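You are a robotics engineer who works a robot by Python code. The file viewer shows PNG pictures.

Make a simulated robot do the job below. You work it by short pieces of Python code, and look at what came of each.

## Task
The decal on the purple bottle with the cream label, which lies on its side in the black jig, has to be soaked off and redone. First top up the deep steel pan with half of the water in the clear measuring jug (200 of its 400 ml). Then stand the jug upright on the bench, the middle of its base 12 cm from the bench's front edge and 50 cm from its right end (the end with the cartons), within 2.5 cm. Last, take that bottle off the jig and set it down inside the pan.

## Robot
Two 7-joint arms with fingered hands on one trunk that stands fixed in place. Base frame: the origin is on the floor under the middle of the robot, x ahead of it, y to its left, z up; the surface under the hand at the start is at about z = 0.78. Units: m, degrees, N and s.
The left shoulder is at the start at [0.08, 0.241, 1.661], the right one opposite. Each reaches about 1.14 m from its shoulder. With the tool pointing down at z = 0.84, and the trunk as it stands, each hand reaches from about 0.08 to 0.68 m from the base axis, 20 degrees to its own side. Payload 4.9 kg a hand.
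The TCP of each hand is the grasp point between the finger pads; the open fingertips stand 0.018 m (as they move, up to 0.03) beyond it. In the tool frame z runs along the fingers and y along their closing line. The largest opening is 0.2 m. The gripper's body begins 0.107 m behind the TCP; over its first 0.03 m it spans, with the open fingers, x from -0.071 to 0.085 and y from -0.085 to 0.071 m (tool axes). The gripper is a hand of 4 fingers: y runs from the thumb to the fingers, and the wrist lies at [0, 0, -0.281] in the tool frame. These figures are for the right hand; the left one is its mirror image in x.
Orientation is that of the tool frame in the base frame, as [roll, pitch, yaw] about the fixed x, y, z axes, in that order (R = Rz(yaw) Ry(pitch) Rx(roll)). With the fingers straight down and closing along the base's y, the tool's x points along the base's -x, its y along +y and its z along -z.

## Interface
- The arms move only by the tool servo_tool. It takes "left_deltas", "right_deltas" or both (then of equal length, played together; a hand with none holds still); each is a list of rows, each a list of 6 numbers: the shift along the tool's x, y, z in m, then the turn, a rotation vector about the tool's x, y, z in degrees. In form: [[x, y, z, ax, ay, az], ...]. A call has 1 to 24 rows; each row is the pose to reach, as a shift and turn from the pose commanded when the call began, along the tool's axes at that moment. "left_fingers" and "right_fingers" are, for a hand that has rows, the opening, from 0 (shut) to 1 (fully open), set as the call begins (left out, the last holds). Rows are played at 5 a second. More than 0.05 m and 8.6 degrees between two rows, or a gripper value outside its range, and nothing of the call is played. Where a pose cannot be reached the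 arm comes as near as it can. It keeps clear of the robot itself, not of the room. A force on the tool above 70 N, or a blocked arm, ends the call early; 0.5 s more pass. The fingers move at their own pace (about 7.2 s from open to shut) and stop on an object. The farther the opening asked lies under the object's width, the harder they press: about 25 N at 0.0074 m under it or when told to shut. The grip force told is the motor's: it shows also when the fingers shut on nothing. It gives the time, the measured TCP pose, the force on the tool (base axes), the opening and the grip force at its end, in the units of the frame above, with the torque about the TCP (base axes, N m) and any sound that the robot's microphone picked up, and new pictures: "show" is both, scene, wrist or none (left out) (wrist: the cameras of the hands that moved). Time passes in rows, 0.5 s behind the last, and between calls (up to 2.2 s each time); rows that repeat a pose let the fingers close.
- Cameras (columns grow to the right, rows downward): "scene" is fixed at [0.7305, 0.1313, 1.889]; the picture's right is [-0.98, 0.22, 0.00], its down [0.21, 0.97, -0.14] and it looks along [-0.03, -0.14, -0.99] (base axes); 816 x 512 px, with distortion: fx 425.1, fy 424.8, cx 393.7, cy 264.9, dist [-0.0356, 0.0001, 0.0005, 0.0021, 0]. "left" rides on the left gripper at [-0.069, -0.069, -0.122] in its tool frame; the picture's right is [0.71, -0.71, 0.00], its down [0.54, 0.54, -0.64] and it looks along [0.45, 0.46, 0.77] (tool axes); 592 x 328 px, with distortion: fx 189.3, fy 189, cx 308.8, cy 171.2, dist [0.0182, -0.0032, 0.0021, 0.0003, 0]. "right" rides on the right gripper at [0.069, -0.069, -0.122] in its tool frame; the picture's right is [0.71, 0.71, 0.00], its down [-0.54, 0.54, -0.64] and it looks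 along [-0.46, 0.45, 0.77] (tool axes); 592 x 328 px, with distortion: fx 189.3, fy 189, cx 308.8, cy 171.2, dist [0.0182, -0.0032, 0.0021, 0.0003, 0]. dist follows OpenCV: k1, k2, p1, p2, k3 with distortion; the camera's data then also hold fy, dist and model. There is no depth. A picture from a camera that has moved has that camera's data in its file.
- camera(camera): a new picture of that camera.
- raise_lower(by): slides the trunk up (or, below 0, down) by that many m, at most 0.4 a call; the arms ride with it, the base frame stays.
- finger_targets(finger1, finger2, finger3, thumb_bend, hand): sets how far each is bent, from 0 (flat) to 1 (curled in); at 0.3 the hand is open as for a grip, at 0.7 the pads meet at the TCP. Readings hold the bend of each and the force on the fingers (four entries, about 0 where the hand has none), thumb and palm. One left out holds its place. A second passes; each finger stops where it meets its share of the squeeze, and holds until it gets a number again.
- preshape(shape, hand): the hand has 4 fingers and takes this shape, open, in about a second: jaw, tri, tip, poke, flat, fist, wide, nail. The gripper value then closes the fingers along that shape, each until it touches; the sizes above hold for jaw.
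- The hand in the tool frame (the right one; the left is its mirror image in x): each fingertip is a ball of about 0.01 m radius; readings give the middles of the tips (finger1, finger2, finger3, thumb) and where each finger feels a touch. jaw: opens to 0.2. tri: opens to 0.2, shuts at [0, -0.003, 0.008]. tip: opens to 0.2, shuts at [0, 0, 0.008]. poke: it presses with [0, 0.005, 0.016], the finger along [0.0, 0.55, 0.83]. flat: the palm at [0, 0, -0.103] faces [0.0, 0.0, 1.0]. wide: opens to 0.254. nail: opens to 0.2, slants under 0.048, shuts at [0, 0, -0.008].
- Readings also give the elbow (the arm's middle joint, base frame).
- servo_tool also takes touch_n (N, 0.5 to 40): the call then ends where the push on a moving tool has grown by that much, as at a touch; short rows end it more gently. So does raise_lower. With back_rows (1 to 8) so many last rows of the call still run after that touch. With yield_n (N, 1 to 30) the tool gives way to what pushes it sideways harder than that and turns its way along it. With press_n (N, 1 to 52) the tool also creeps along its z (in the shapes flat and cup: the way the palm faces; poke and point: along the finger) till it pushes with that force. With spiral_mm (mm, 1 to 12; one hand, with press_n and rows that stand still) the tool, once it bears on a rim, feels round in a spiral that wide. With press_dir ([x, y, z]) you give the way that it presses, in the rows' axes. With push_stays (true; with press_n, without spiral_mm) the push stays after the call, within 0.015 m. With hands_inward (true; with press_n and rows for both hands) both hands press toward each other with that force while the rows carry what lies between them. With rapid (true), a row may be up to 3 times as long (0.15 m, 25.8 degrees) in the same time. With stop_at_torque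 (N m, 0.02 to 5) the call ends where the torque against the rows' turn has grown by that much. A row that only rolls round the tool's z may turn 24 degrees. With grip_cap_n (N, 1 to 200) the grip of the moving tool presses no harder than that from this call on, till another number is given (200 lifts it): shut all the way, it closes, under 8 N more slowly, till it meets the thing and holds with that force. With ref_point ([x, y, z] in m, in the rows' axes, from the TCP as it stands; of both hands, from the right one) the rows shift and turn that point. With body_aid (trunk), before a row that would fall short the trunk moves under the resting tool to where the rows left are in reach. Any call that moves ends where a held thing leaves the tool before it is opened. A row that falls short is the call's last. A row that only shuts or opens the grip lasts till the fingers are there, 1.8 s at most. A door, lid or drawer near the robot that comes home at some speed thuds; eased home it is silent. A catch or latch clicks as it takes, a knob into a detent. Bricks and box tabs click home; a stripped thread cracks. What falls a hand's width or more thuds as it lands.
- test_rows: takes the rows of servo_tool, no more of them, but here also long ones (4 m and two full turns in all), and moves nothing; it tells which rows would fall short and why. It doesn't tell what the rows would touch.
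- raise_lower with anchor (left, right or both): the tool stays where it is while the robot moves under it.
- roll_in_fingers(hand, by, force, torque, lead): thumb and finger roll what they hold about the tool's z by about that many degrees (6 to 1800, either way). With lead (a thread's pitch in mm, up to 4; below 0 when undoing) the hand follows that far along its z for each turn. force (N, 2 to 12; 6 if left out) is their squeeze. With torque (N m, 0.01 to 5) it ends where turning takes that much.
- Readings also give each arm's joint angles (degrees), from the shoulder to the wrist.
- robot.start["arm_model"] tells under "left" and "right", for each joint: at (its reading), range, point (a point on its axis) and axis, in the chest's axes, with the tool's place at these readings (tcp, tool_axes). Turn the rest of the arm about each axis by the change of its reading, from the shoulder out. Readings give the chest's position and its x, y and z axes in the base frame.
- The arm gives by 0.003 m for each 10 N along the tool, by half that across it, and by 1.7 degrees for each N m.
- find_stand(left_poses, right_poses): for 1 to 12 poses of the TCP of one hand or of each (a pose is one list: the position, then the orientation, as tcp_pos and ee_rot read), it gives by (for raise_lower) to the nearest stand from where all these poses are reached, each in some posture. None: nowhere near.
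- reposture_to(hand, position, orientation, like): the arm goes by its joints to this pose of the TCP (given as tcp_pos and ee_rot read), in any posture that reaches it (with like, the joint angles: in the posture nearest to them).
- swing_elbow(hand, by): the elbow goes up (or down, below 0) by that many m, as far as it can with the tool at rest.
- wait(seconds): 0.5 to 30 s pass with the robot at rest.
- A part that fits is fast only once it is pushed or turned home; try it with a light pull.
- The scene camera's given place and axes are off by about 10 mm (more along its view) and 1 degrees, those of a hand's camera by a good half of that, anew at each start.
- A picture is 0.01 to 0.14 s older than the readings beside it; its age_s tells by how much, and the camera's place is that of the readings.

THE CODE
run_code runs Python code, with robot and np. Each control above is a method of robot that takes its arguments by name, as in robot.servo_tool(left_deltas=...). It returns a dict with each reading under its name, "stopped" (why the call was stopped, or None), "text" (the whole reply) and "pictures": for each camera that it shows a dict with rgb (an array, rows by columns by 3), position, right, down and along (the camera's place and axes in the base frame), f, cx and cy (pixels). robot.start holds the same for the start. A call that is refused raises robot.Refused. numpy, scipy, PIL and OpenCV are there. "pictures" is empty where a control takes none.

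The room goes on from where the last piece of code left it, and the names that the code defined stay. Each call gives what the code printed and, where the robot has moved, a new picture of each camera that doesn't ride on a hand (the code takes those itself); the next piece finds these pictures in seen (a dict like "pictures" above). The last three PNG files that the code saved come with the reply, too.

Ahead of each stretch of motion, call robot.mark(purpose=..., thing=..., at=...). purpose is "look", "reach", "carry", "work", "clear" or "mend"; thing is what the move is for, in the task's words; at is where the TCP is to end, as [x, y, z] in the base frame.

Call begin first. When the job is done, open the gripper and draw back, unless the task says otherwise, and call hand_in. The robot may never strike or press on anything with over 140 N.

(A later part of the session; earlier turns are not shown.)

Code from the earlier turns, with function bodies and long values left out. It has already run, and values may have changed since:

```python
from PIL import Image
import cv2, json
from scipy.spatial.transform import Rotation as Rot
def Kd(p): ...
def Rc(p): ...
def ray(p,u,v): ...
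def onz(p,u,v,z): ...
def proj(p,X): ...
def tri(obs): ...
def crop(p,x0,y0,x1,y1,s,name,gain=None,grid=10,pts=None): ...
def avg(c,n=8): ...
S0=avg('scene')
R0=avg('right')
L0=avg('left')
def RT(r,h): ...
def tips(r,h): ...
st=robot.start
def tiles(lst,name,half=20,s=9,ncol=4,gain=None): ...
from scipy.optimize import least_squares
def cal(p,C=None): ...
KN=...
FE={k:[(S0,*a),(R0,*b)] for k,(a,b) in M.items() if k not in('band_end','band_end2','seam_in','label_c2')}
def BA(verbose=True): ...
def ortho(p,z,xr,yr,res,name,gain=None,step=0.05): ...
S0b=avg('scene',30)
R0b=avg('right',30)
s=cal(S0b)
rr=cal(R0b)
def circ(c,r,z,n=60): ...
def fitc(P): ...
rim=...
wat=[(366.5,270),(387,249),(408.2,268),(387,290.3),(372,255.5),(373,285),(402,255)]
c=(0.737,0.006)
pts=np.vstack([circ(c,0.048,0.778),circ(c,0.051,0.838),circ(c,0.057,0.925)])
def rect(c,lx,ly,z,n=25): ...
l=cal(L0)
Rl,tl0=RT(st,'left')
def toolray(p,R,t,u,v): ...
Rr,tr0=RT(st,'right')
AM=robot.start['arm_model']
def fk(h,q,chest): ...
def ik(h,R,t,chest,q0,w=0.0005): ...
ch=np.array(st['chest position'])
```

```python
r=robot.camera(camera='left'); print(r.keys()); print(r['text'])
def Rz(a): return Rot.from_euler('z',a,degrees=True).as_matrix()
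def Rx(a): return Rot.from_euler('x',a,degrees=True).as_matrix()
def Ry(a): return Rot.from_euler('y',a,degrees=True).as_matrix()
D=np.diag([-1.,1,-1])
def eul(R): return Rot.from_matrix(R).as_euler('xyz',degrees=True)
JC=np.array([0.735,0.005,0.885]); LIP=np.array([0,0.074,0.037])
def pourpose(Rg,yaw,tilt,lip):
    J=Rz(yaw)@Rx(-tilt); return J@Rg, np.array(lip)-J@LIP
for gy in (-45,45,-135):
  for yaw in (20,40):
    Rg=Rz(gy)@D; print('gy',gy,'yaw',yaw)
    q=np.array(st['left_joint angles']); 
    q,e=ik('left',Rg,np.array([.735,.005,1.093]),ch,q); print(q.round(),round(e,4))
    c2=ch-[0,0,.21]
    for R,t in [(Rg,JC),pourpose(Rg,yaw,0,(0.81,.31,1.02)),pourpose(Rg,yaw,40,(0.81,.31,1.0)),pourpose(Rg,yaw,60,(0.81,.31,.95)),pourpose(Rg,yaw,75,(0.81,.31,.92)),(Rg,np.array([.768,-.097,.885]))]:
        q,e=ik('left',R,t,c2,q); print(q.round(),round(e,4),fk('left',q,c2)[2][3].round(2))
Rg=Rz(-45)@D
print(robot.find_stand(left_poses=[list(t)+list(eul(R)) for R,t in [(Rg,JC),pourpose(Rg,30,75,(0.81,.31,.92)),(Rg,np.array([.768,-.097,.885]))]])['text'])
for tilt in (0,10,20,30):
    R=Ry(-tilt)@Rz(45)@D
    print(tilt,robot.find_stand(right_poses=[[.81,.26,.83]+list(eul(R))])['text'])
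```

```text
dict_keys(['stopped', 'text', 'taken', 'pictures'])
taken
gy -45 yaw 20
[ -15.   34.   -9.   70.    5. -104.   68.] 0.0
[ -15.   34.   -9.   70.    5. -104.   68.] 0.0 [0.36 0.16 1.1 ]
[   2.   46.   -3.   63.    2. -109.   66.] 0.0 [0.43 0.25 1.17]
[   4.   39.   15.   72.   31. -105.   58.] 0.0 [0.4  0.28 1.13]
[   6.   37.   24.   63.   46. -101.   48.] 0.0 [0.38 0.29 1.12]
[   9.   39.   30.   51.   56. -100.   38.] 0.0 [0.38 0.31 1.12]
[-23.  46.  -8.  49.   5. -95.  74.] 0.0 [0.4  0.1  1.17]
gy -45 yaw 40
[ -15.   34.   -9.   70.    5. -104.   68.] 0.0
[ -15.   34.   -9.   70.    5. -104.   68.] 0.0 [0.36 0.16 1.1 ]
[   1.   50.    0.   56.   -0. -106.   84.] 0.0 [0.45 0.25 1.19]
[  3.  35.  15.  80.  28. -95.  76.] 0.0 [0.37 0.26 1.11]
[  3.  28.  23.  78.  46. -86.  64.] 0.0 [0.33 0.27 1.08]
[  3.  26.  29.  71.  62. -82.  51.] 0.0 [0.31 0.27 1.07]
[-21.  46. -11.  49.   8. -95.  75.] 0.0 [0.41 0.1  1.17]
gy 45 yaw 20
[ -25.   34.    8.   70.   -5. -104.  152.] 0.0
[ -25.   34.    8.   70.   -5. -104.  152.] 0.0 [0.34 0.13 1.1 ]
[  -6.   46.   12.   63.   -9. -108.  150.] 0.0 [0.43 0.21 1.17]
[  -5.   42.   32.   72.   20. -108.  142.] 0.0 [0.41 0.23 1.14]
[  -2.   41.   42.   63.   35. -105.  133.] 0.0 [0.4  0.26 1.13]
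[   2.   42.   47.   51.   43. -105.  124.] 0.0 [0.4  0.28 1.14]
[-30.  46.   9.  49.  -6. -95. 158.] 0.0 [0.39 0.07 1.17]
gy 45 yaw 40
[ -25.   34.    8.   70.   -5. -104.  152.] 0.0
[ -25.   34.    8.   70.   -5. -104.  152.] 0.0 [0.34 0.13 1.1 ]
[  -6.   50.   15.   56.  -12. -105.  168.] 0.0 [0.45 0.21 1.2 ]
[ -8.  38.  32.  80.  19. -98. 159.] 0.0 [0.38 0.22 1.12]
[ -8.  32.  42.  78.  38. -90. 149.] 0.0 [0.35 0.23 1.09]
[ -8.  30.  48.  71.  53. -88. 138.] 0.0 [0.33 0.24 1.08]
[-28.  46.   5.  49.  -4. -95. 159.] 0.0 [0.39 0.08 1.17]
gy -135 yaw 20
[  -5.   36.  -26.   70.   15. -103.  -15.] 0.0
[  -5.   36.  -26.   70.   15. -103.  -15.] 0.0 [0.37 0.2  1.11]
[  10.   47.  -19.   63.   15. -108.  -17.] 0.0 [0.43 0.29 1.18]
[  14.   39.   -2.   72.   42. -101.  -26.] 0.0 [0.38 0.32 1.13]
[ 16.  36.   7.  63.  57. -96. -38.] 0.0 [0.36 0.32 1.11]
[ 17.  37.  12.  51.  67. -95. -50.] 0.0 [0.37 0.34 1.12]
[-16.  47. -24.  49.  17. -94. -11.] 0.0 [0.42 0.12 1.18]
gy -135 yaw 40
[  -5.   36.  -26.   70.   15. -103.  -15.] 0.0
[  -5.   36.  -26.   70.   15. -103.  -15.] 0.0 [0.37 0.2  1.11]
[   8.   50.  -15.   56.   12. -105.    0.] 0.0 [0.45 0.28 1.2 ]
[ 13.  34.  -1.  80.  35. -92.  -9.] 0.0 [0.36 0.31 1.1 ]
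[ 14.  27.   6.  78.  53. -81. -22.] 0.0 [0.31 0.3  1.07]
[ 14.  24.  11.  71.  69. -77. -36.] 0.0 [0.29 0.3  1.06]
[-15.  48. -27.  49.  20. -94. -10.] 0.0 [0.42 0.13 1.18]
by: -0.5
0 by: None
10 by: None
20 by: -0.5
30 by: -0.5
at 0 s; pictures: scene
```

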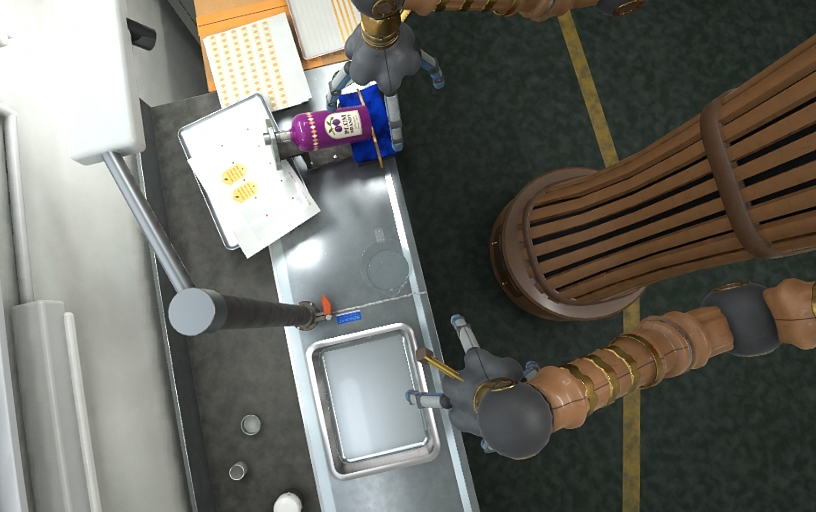

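```python
CMD={h:RT(st,h) for h in ('left','right')}
LAST=st
def show(r,h):
    print('t',r['time_s'],'stop',r['stopped'])
    for k in ('tcp_pos','ee_rot','contact_force','wrist_torque','width','grasp_force','bend','finger forces','fingertips','joint angles','elbow'): print('  ',k,r.get(h+'_'+k))
    print('   chest',r.get('chest position'))
    for k in r:
        if k not in st and k!='text': print('  *',k,r[k])
def rows(h,poses):
    R0_,t0=CMD[h]; return [[float(x) for x in np.r_[R0_.T@(np.array(t)-t0),Rot.from_matrix(R0_.T@R).as_rotvec(degrees=True)]] for R,t in poses]
def ease(n):
    u=np.arange(1,n+1)/n; return u*u*(3-2*u)
def interp(A,B,us):
    rv=Rot.from_matrix(B[0]@A[0].T).as_rotvec()
    return [(Rot.from_rotvec(rv*u).as_matrix()@A[0],np.array(A[1])*(1-u)+np.array(B[1])*u) for u in us]
def play(h,poses,fingers=None,quiet=False,**kw):
    global LAST
    a={h+'_deltas':rows(h,poses)}
    if fingers is not None: a[h+'_fingers']=fingers
    r=robot.servo_tool(**a,**kw); LAST=r
    CMD[h]=RT(r,h) if r['stopped'] else (poses[-1][0],np.array(poses[-1][1]))
    if not quiet: show(r,h)
    return r
def test(h,poses): print(robot.test_rows(**{h+'_deltas':rows(h,poses)})['text'])
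def snap(c,n=8):
    p=avg(c,n);p['cam']=c;return p
Rg=Rz(-46)@D
ps=interp(CMD['left'],(Rg,[0.735,0.005,1.093]),ease(12))
test('left',ps)
robot.mark(purpose='reach',thing='clear measuring jug',at=[0.735,0.005,0.885])
r1=play('left',ps,fingers=0.8)
print(r1['text'])
L1=snap('left',12);S1=snap('scene');R1=snap('right')
pts=np.vstack([circ((.735,.005),0.047,0.778),circ((.735,.005),0.051,0.835),circ((.735,.005),0.0575,0.922)])
crop(L1,130,0,500,328,4,'a.png',grid=20,pts=proj(cal(L1),pts))
crop(R1,130,0,592,328,3,'b.png',grid=20,pts=proj(cal(R1),tips(r1,'left')))
```

```text
every row is in reach
left fingertips at the last pose, as now bent (base frame): [[0.809, -0.074, 1.086], [0.812, 0.081, 1.086], [0.657, 0.084, 1.086], [0.654, -0.071, 1.086]]
t 3.5 stop None
   tcp_pos [0.7341, 0.0062, 1.0937]
   ee_rot [-179.9, 0.0, 134.1]
   contact_force [-0.6, 0.3, -0.4]
   wrist_torque [0.04, -0.01, 0.01]
   width 0.1581
   grasp_force 0.1
   bend [0.38, 0.38, 0.38, 0.39]
   finger forces [0.0, 0.1, 0.1, 0.1, 0.0, 0.0]
   fingertips [[-0.0884, 0.0006, 0.0082], [0.0002, 0.0891, 0.0084], [0.089, -0.0003, 0.0077], [0.0003, -0.0896, 0.0083]]
   joint angles [-14.0, 33.4, -9.5, 72.3, 5.5, -105.0, 67.6]
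   elbow [0.3493, 0.1647, 1.3116]
   chest [0.0076, -0.0007, 1.6599]
  * left joints allow a turn about the tool's z of [270.0, -120.0]
time_s: 3.5
left_tcp_pos: [0.7341, 0.0062, 1.0937]
left_ee_rot: [-179.9, 0.0, 134.1]
left_contact_force: [-0.6, 0.3, -0.4]
left_wrist_torque: [0.04, -0.01, 0.01]
left_width: 0.1581
left_grasp_force: 0.1
left_shape: jaw
left_bend: [0.38, 0.38, 0.38, 0.39]
left_finger forces: [0.0, 0.1, 0.1, 0.1, 0.0, 0.0]
left_fingertips: [[-0.0884, 0.0006, 0.0082], [0.0002, 0.0891, 0.0084], [0.089, -0.0003, 0.0077], [0.0003, -0.0896, 0.0083]]
left_joint angles: [-14.0, 33.4, -9.5, 72.3, 5.5, -105.0, 67.6]
left_elbow: [0.3493, 0.1647, 1.3116]
right_tcp_pos: [0.661, -0.3129, 1.0753]
right_ee_rot: [179.9, -0.1, -180.0]
right_contact_force: [0.6, 0.4, 0.3]
right_wrist_torque: [-0.03, 0.02, 0.02]
right_width: 0.1997
right_grasp_force: 0.0
right_shape: jaw
right_bend: [0.3, 0.3, 0.3, 0.3]
right_finger forces: [0.1, 0.0, 0.1, 0.0, 0.1, 0.0]
right_fingertips: [[0.1087, -0.0006, 0.0081], [-0.0001, 0.1089, 0.0077], [-0.1091, 0.0005, 0.0077], [-0.0001, -0.1099, 0.0085]]
right_joint angles: [31.4, 20.5, -31.7, 92.9, 11.3, -110.1, -87.4]
right_elbow: [0.2527, -0.3186, 1.2551]
left joints allow a turn about the tool's z of: [270.0, -120.0]
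trunk travel left (down, up): [-0.679, 0.161]
chest position: [0.0076, -0.0007, 1.6599]
chest axes: [[1.0, 0.0, -0.0046], [0.0, 1.0, 0.0011], [0.0046, -0.0011, 1.0]]
at 4 s; pictures: scene, a.png, b.png
```

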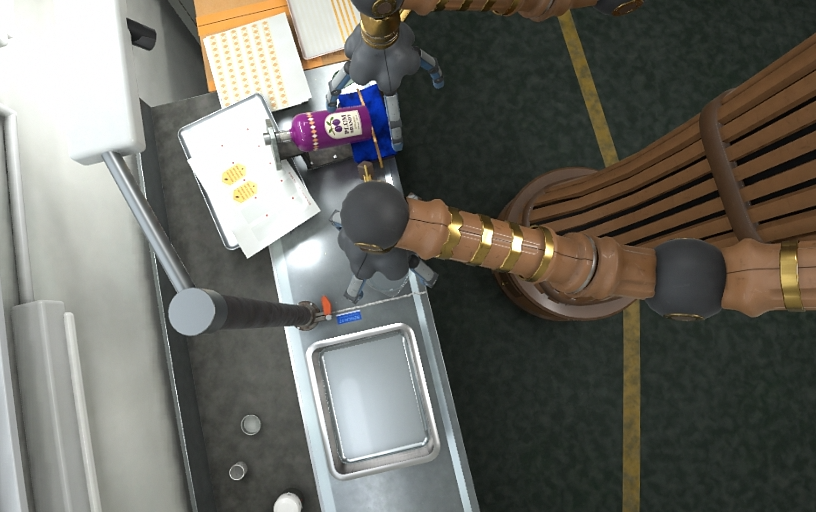

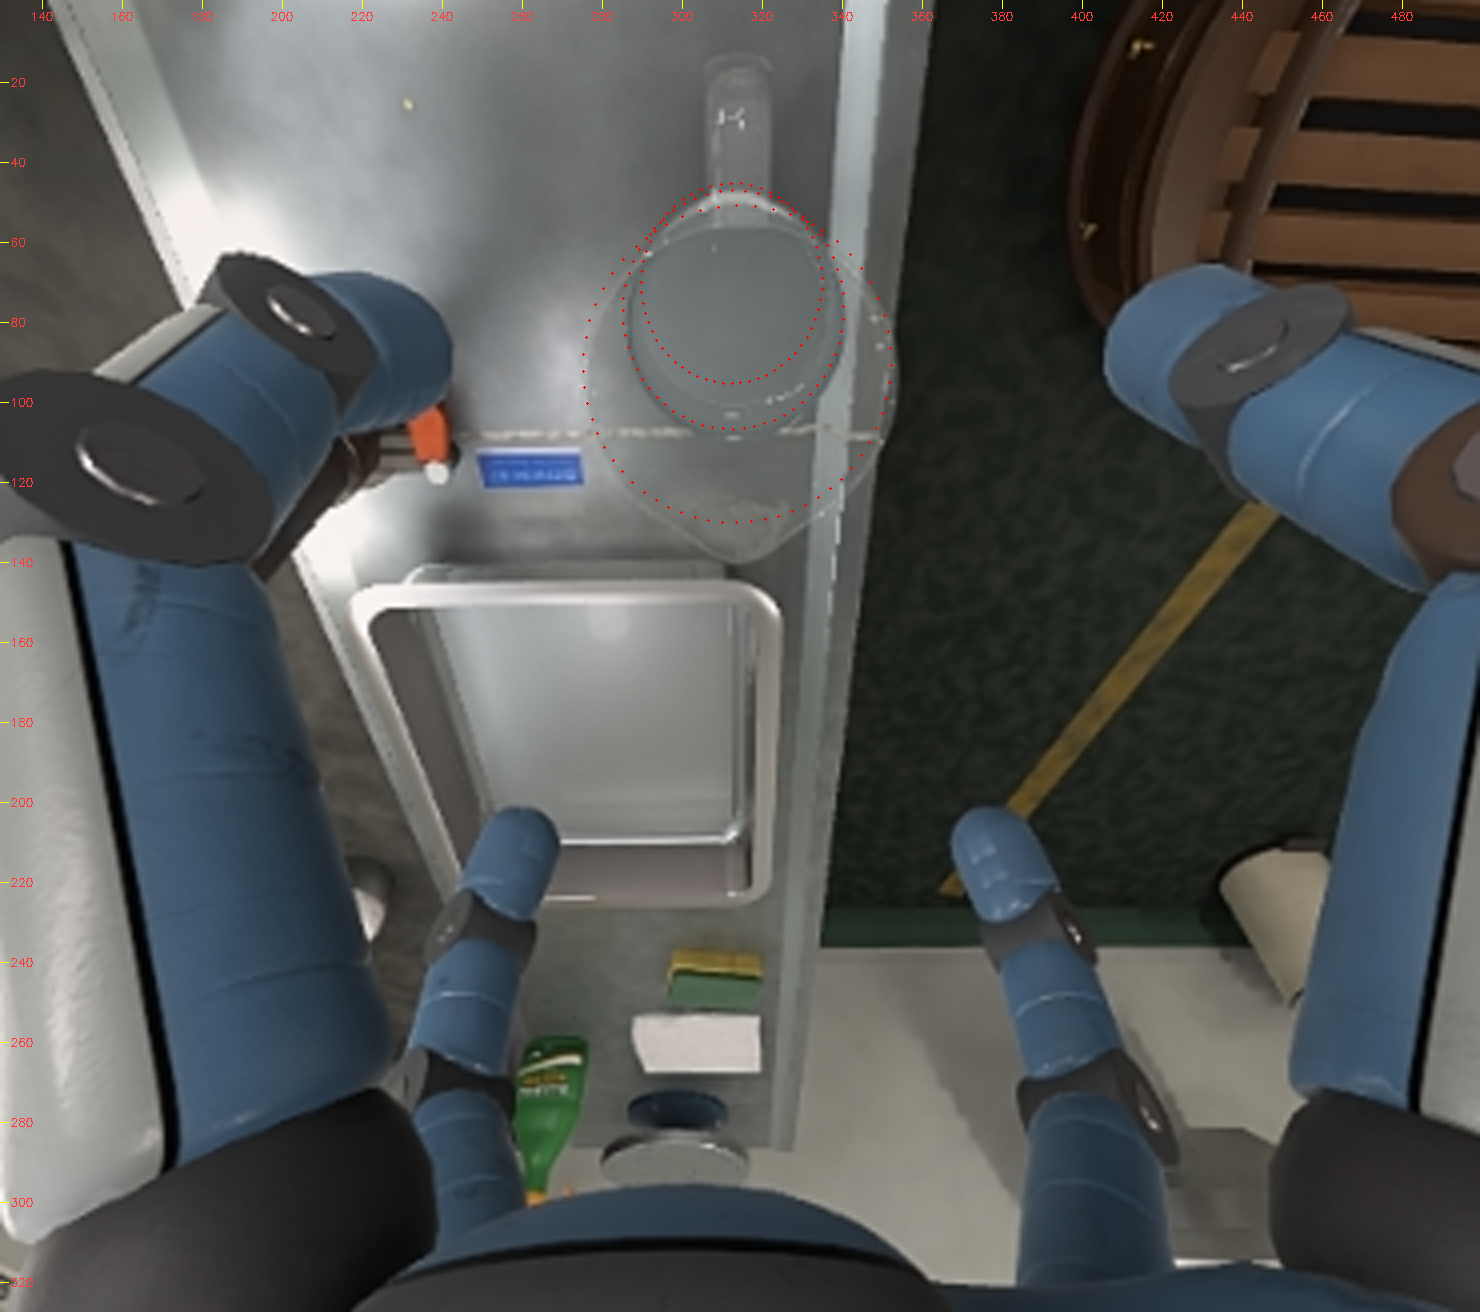

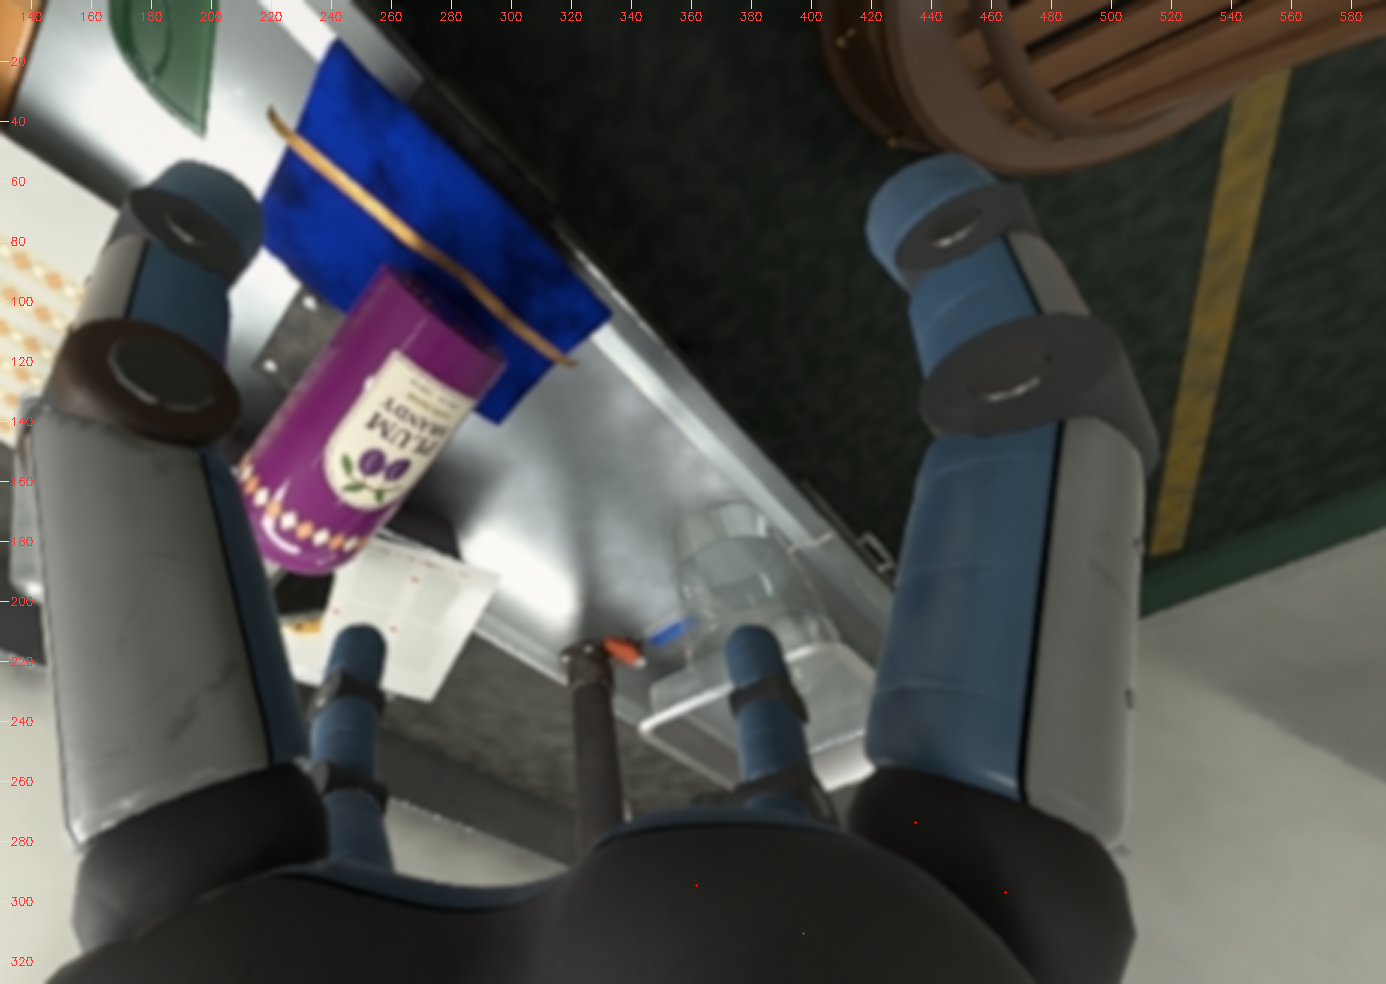

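```python
FE['seam_edge'].append((L1,350,108.7)); FE['knob'].append((L1,238.7,117.6))
FE['basepin1'].append((L1,414.5,11.7)); FE['basepin2'].append((L1,401.5,57.5))
FE['speck']=[(S0,324.9,253.2),(L1,231.4,25.6)]
FE['tag1']=[(S0,337.5,324),(L1,250.5,121.5)];FE['tag2']=[(S0,361.3,318.7),(L1,275.3,121)]
PT=BA()
q=np.array(r1['right_joint angles'])
for dz in np.arange(0,.26,.04):
    q,e=ik('right',*CMD['right'],ch-[0,0,dz],q); print(dz,q.round(),round(e,4),fk('right',q,ch-[0,0,dz])[2][3].round(2))
crop(L1,260,0,370,150,8,'a.png',gain=1)
```

```text
scene [ 4.2  6.3 23.6] [-0.64 -1.11  0.5 ]
left [-7.5 -2.1 -0.1] [ 0.19 -0.41  0.13]
right [ -4.1  -3.7 -11.9] [-0.25 -0.65 -0.11]
scene [ 0.4  0.6  1.6 -0.6 -1.1  0.5]
left [-1.2 -0.4 -0.   0.3 -0.7  0.2]
right [-0.7 -0.6 -1.3 -0.4 -1.1 -0.2]
kn scene [-0. -0.]
kn scene [-0.1 -0.3]
kn scene [-0.7  0.6]
kn scene [0.  1.6]
kn scene [-1.  -1.1]
kn scene [-0.4 -2.1]
kn scene [ 1.2 -0.1]
kn right [-0.2  0.3]
kn right [-0.1  0. ]
kn right [ 0.3 -0.5]
kn right [0.1 0.1]
kn left [0.1 0.8]
kn left [-0.2  0.1]
kn left [ 1.5 -0.7]
kn left [-0.5  0.4]
seam_edge[0.6525 0.0781 0.7857] [ 0.7 -0.1  1.   0.2 -1.5 -0.6]
paper_c1[ 0.8638 -0.1669  0.8666] [-0.2 -0.1  0.2 -0.1]
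paper_c2[ 1.0553 -0.0909  0.8706] [ 0.2  0.1 -0.2  0.1]
cloth_c[ 0.6497 -0.2693  0.8582] [-0.6 -0.1  0.4 -0.2]
cloth_c2[ 0.7549 -0.2678  0.8644] [ 0.  0. -0.  0.]
label_c1[ 0.7201 -0.3596  0.9423] [-0.4 -0.2  0.3 -0.1]
plum1[ 0.7731 -0.3338  0.9579] [ 0.5  0.3 -0.4  0.1]
plum2[ 0.7719 -0.3197  0.9518] [ 0.4  0.2 -0.3  0.1]
knob[0.9046 0.0864 0.8069] [ 0.  -0.  -0.1 -0.  -0.   0. ]
reddot[ 0.9221 -0.2146  0.8635] [ 0.1  0.1 -0.1  0. ]
reddot2[ 0.9933 -0.1874  0.862 ] [ 0.2  0.1 -0.3  0.1]
reddot3[ 1.0133 -0.2386  0.8588] [ 0.3  0.3 -0.5  0.1]
basepin1[ 0.2952 -0.0852  0.1582] [-1.   0.1 -0.4  0.2 -0.   1.   0.8 -0.3]
basepin2[0.2991 0.0841 0.1579] [-0.6  0.1  0.  -0.4 -0.2 -0.2  0.7  0.5]
speck[ 0.8834 -0.0773  0.7787] [ 0.7  0.3 -0.4 -0.2]
tag1[0.8891 0.1079 0.7814] [ 0.3  0.1 -0.3 -0.1]
tag2[0.8278 0.1081 0.781 ] [-0. -0.  0.  0.]
0.0 [  31.   21.  -32.   92.   12. -110.  -87.] 0.0 [ 0.26 -0.32  1.26]
0.04 [  31.   23.  -31.   95.   13. -114.  -86.] 0.0 [ 0.27 -0.33  1.22]
0.08 [  47.   32.  -55.   98.   29. -115.  -73.] 0.0 [ 0.28 -0.41  1.21]
0.12 [  51.   40.  -64.  101.   40. -115.  -65.] 0.0 [ 0.3  -0.45  1.21]
0.16 [  53.   47.  -68.  103.   48. -115.  -58.] 0.0 [ 0.32 -0.49  1.21]
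0.2 [  53.   53.  -69.  104.   56. -115.  -54.] 0.0 [ 0.33 -0.51  1.2 ]
0.24 [  53.   58.  -70.  105.   62. -115.  -50.] 0.0 [ 0.34 -0.53  1.2 ]
at 4 s; pictures: a.png
```

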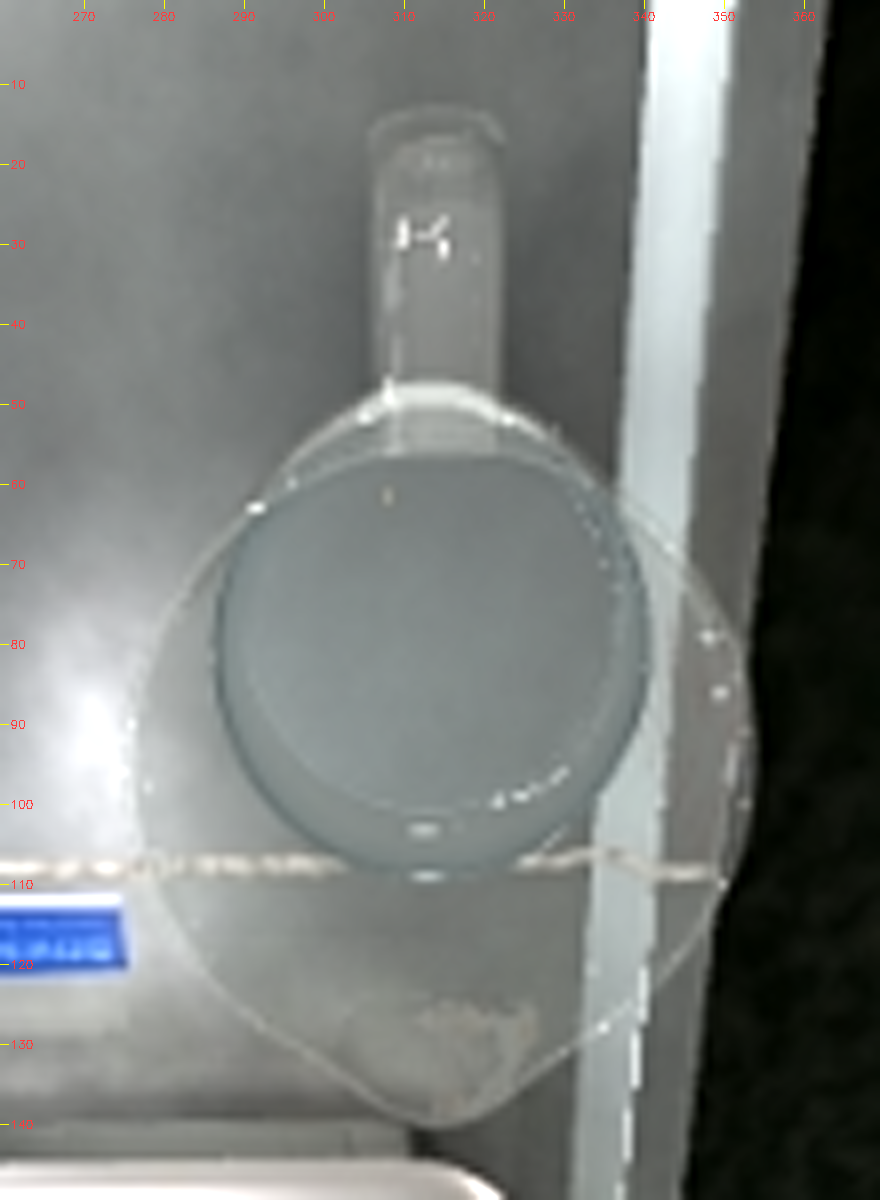

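```python
r2=robot.raise_lower(by=-0.13,anchor='right'); LAST=r2
show(r2,'left');show(r2,'right')
L2=snap('left',12);R2=snap('right')
crop(L2,130,0,500,328,4,'a.png',grid=20,pts=proj(cal(L2),pts))
crop(R2,300,130,480,300,6,'b.png',grid=20,pts=proj(cal(R2),np.vstack([tips(r2,'left'),pts])))
```

```text
t 10.5 stop None
   tcp_pos [0.734, 0.0048, 0.9652]
   ee_rot [-179.9, 0.0, 134.1]
   contact_force [-0.1, 0.0, 0.9]
   wrist_torque [0.01, 0.02, 0.04]
   width 0.1581
   grasp_force 0.0
   bend [0.38, 0.38, 0.38, 0.39]
   finger forces [0.0, 0.0, 0.0, 0.0, 0.1, 0.0]
   fingertips [[-0.0884, 0.0006, 0.0082], [0.0002, 0.0891, 0.0084], [0.089, -0.0003, 0.0077], [0.0003, -0.0896, 0.0083]]
   joint angles [-13.5, 33.5, -10.5, 71.9, 6.0, -104.6, 67.9]
   elbow [0.3509, 0.1682, 1.1828]
   chest [0.0065, -0.0022, 1.5337]
t 10.5 stop None
   tcp_pos [0.6593, -0.3121, 1.0759]
   ee_rot [180.0, -0.1, -180.0]
   contact_force [0.2, 0.2, 0.1]
   wrist_torque [0.0, 0.0, 0.01]
   width 0.1997
   grasp_force 0.0
   bend [0.3, 0.3, 0.3, 0.3]
   finger forces [0.1, 0.1, 0.0, 0.0, 0.1, 0.1]
   fingertips [[0.1087, -0.0006, 0.0081], [-0.0001, 0.1089, 0.0077], [-0.1091, 0.0005, 0.0077], [-0.0001, -0.1099, 0.0085]]
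   joint angles [52.1, 41.2, -64.9, 102.4, 41.3, -115.6, -63.0]
   elbow [0.3011, -0.4613, 1.2079]
   chest [0.0065, -0.0022, 1.5337]
at 11 s; pictures: scene, a.png, b.png
```

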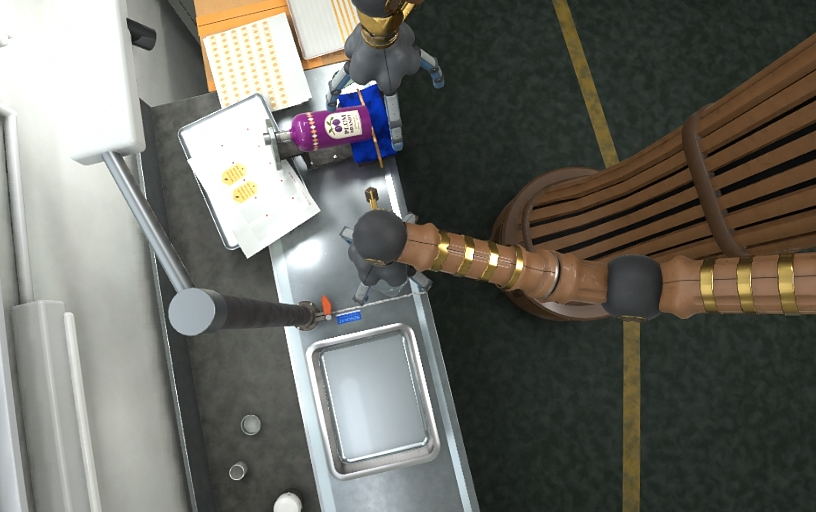

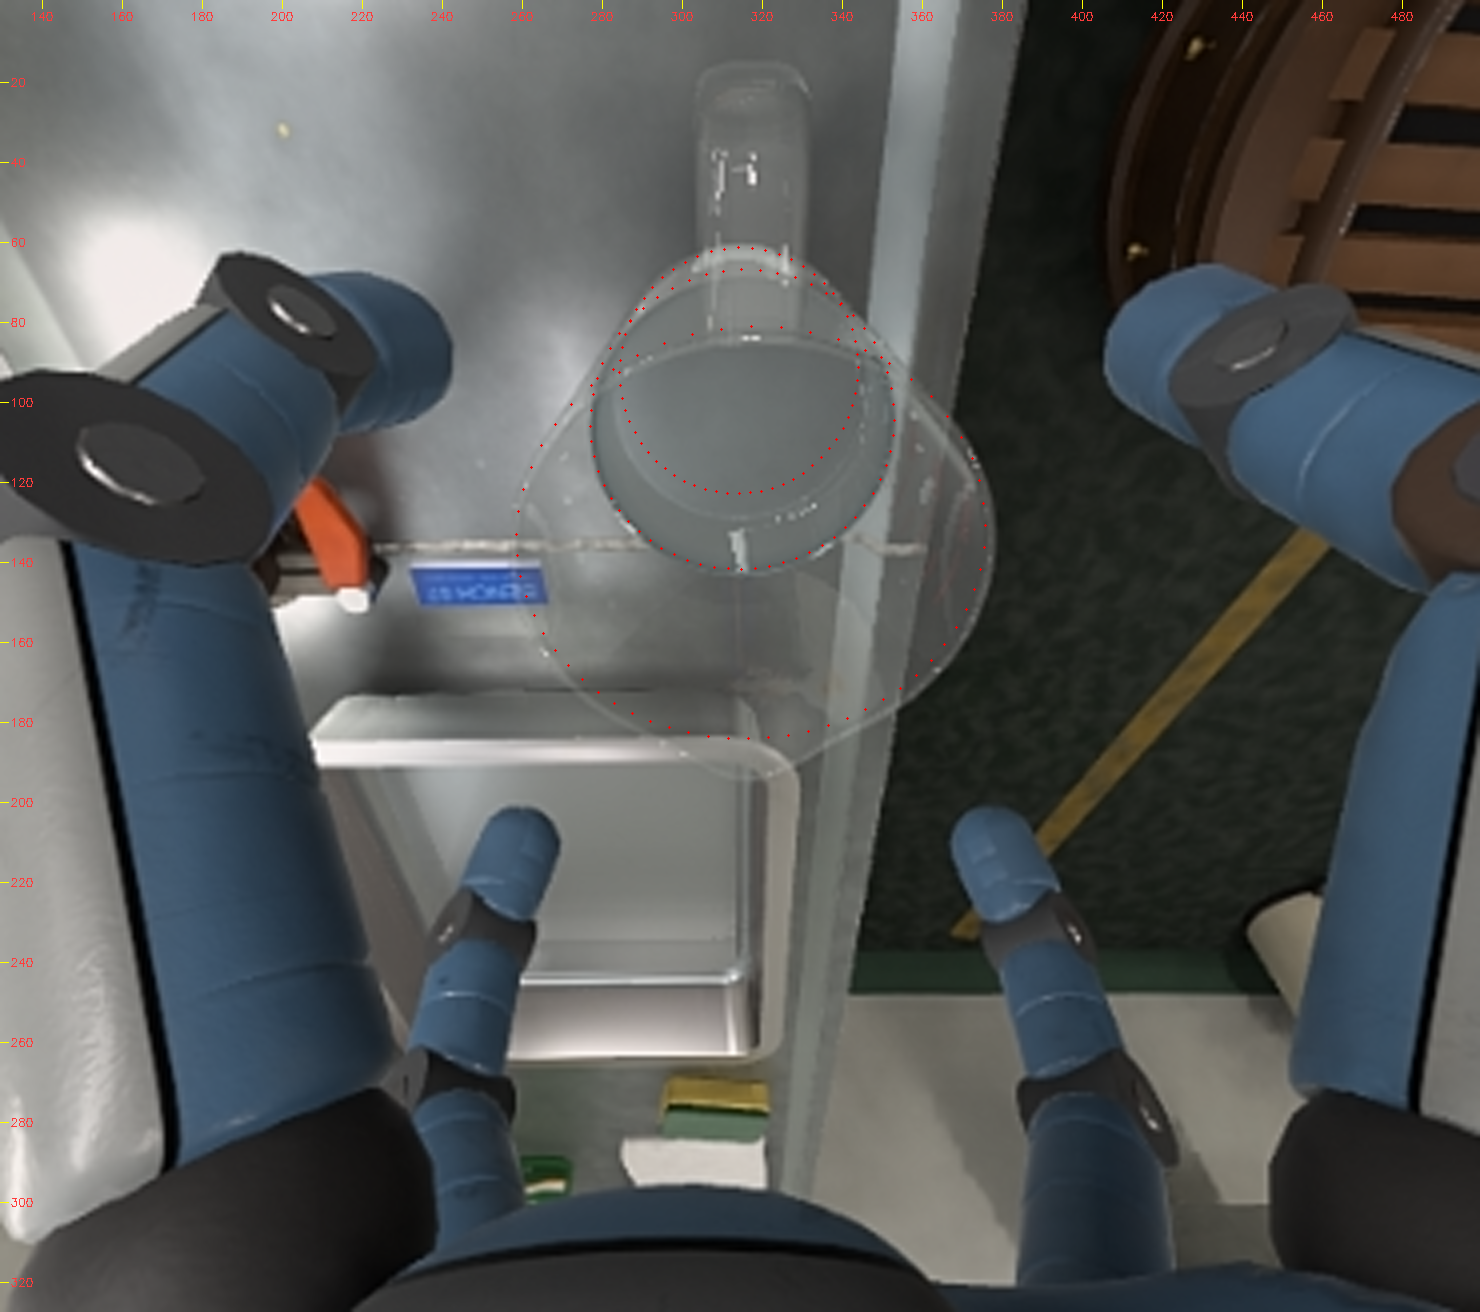

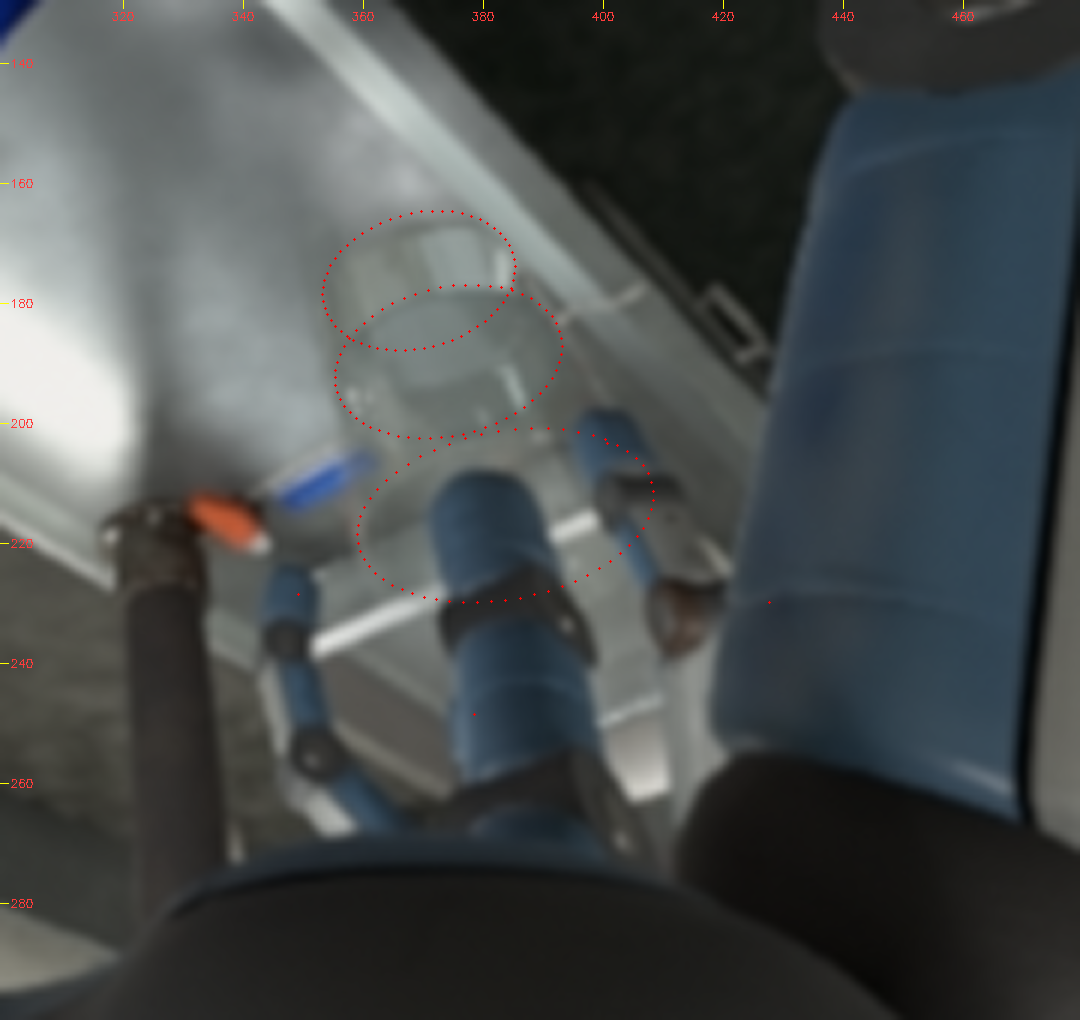

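```python
FE['seam_edge'].append((L2,360.5,136.7)); FE['knob'].append((L2,217.7,149.3)); FE['speck'].append((L2,200.4,32))
FE['tag1'].append((L2,234.7,150.8));FE['tag2'].append((L2,266.5,150.3))
FE['basepin1'].append((L2,429,11.3)); FE['basepin2'].append((L2,414,62.5))
t2=tips(r2,'left'); KN+= [(R2,t2[0],(348,228),1),(R2,t2[3],(400.5,202.5),1)]
PT=BA(False); print({k:v.round(4) for k,v in PT.items()})
rim1=[(276.3,95),(291.5,63),(313,56.2),(353.8,95),(350,110),(283.7,115),(342,122.5),(348.5,76)]
rim2=[(259.3,138),(265.7,163),(317,84),(378.3,135),(364,167.5),(373,113),(285,93)]
wat1=[(286.3,81),(313,109),(340.7,80),(297,102),(330,101.5)]
wat2=[(277.5,107),(315,143),(353.3,105),(288,132.5),(337,136.5)]
def fit3(obs,x0):
    def f(x):
        o=[]
        for p,uv in obs:
            q=cal(p)
            for u,v in uv:
                X=onz(q,u,v,x[2]); o.append((np.hypot(*(X[:2]-x[:2]))-x[3])/np.linalg.norm(X-q['position'])*q['f'])
        return o
    so=least_squares(f,x0); return so.x.round(4),so.fun.round(1)
print(fit3([(S0,rim),(L1,rim1),(L2,rim2)],[.735,.005,.92,.057]))
print(fit3([(S0,wat),(L1,wat1),(L2,wat2)],[.735,.005,.83,.05]))
print('lip',tri([(cal(S0),392,296.5),(cal(L1),314.5,140.3),(cal(L2),317,194.5)]))
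crop(L2,245,10,395,205,7,'a.png',gain=1)
```

```text
scene [ 3.9  7.9 23.7] [-0.53 -1.08  0.48]
left [-7.  -1.5  0.1] [ 0.31 -0.49  0.28]
right [ -4.1  -3.1 -12.4] [-0.14 -0.66 -0.2 ]
{'seam_edge': array([0.6521, 0.0777, 0.7849]), 'paper_c1': array([ 0.8636, -0.1671,  0.8666]), 'paper_c2': array([ 1.055 , -0.091 ,  0.8705]), 'cloth_c': array([ 0.6495, -0.2697,  0.8584]), 'cloth_c2': array([ 0.7548, -0.2681,  0.8647]), 'label_c1': array([ 0.7202, -0.3598,  0.9427]), 'plum1': array([ 0.7731, -0.3339,  0.9583]), 'plum2': array([ 0.7719, -0.3198,  0.9522]), 'knob': array([0.9048, 0.0857, 0.8055]), 'reddot': array([ 0.922 , -0.2148,  0.8636]), 'reddot2': array([ 0.9932, -0.1875,  0.8622]), 'reddot3': array([ 1.0131, -0.2387,  0.859 ]), 'basepin1': array([ 0.2937, -0.0871,  0.1547]), 'basepin2': array([0.2972, 0.0818, 0.1562]), 'speck': array([ 0.8836, -0.0784,  0.7763]), 'tag1': array([0.8898, 0.1076, 0.7774]), 'tag2': array([0.828 , 0.1079, 0.7773])}
(array([0.7341, 0.0063, 0.9273, 0.0576]), array([ 0.7,  0.7,  0.6,  0.5,  0.3,  0.2,  0. ,  0.9,  1. , -1.5, -0.3,
       -0.5, -1.7,  0.4,  0.4, -1.6,  1.1, -1. , -0.9,  0.4,  0.2,  0.4,
       -0.5,  0.4,  0.5]))
(array([0.7345, 0.0067, 0.8363, 0.0508]), array([ 0.2, -0.2, -0.1,  0.1,  0.2,  0.5, -0.3, -0.1,  0.2,  0. , -0.9,
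       -0.7, -0.1, -0.1,  0.2,  0.2,  0.6]))
lip (array([0.73548459, 0.07913337, 0.92394067]), [array([ 0.9, -0.1]), array([-0.6, -0.3]), array([-0.9,  0.4])])
at 11 s; pictures: a.png
```

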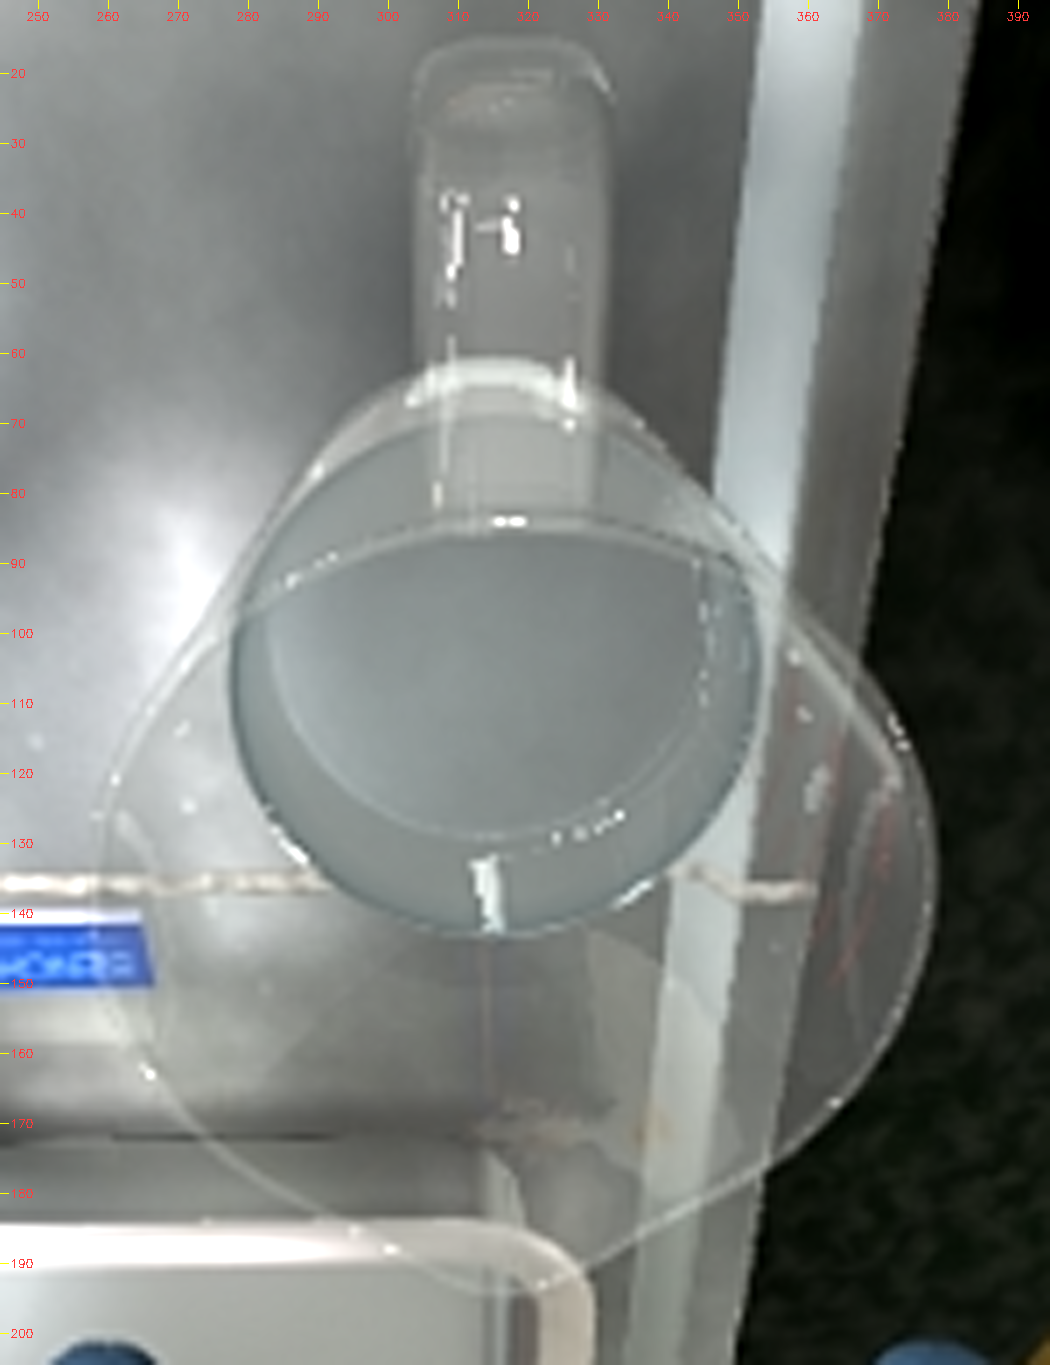

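```python
r3=robot.raise_lower(by=-0.095,anchor='right'); LAST=r3
show(r3,'left');print(r3['right_tcp_pos'],r3['right_joint angles'],r3['right_contact_force'])
w0=robot.wait(seconds=3); print(w0['text'])
L3=snap('left',12);R3=snap('right')
jc=(.7343,.0065)
pts=np.vstack([circ(jc,0.047,0.777),circ(jc,0.0508,0.836),circ(jc,0.0576,0.927)])
crop(L3,130,0,500,328,4,'a.png',grid=20,pts=proj(cal(L3),pts))
crop(R3,300,130,480,300,6,'b.png',grid=20,pts=proj(cal(R3),np.vstack([tips(r3,'left'),pts])))
```

```text
t 12.6 stop None
   tcp_pos [0.7334, 0.0058, 0.8701]
   ee_rot [-179.9, 0.0, 134.1]
   contact_force [0.8, 0.0, -0.4]
   wrist_torque [0.0, 0.02, 0.03]
   width 0.1581
   grasp_force 0.1
   bend [0.38, 0.38, 0.38, 0.39]
   finger forces [0.0, 0.0, 0.0, 0.0, 0.0, 0.1]
   fingertips [[-0.0884, 0.0006, 0.0082], [0.0002, 0.0891, 0.0084], [0.089, -0.0003, 0.0077], [0.0003, -0.0896, 0.0083]]
   joint angles [-13.4, 33.5, -10.5, 72.2, 6.1, -105.0, 67.9]
   elbow [0.3523, 0.1696, 1.0877]
   chest [0.0053, -0.0027, 1.4368]
[0.6589, -0.3117, 1.0757] [53.5, 56.2, -69.5, 106.2, 59.7, -115.7, -50.7] [0.2, -0.3, 0.3]
time_s: 15.6
left_tcp_pos: [0.7334, 0.0059, 0.8697]
left_ee_rot: [-179.9, 0.0, 134.1]
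left_contact_force: [0.1, -0.2, 0.7]
left_mean force: [0.03, 0.0, 0.15]
left_wrist_torque: [-0.01, 0.0, 0.01]
left_width: 0.1581
left_grasp_force: 0.0
left_shape: jaw
left_bend: [0.38, 0.38, 0.38, 0.39]
left_finger forces: [0.0, 0.1, 0.1, 0.1, 0.1, 0.0]
left_fingertips: [[-0.0884, 0.0006, 0.0082], [0.0002, 0.0891, 0.0084], [0.089, -0.0003, 0.0077], [0.0003, -0.0896, 0.0083]]
left_joint angles: [-13.4, 33.5, -10.5, 72.2, 6.1, -104.9, 67.9]
left_elbow: [0.3523, 0.1696, 1.0877]
right_tcp_pos: [0.6604, -0.311, 1.0747]
right_ee_rot: [179.9, -0.1, -180.0]
right_contact_force: [0.2, -0.4, -0.7]
right_mean force: [0.08, -0.06, -0.05]
right_wrist_torque: [0.0, -0.03, 0.02]
right_width: 0.1997
right_grasp_force: 0.1
right_shape: jaw
right_bend: [0.3, 0.3, 0.3, 0.3]
right_finger forces: [0.0, 0.0, 0.0, 0.0, 0.0, 0.0]
right_fingertips: [[0.1087, -0.0006, 0.0081], [-0.0001, 0.1089, 0.0077], [-0.1091, 0.0005, 0.0077], [-0.0001, -0.1099, 0.0085]]
right_joint angles: [53.6, 56.2, -69.5, 106.1, 59.6, -115.6, -50.8]
right_elbow: [0.3375, -0.5226, 1.1985]
trunk travel left (down, up): [-0.454, 0.386]
chest position: [0.0053, -0.0027, 1.4368]
chest axes: [[1.0, 0.0, -0.0048], [0.0, 1.0, 0.0017], [0.0048, -0.0017, 1.0]]
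at 16 s; pictures: scene, a.png, b.png
```

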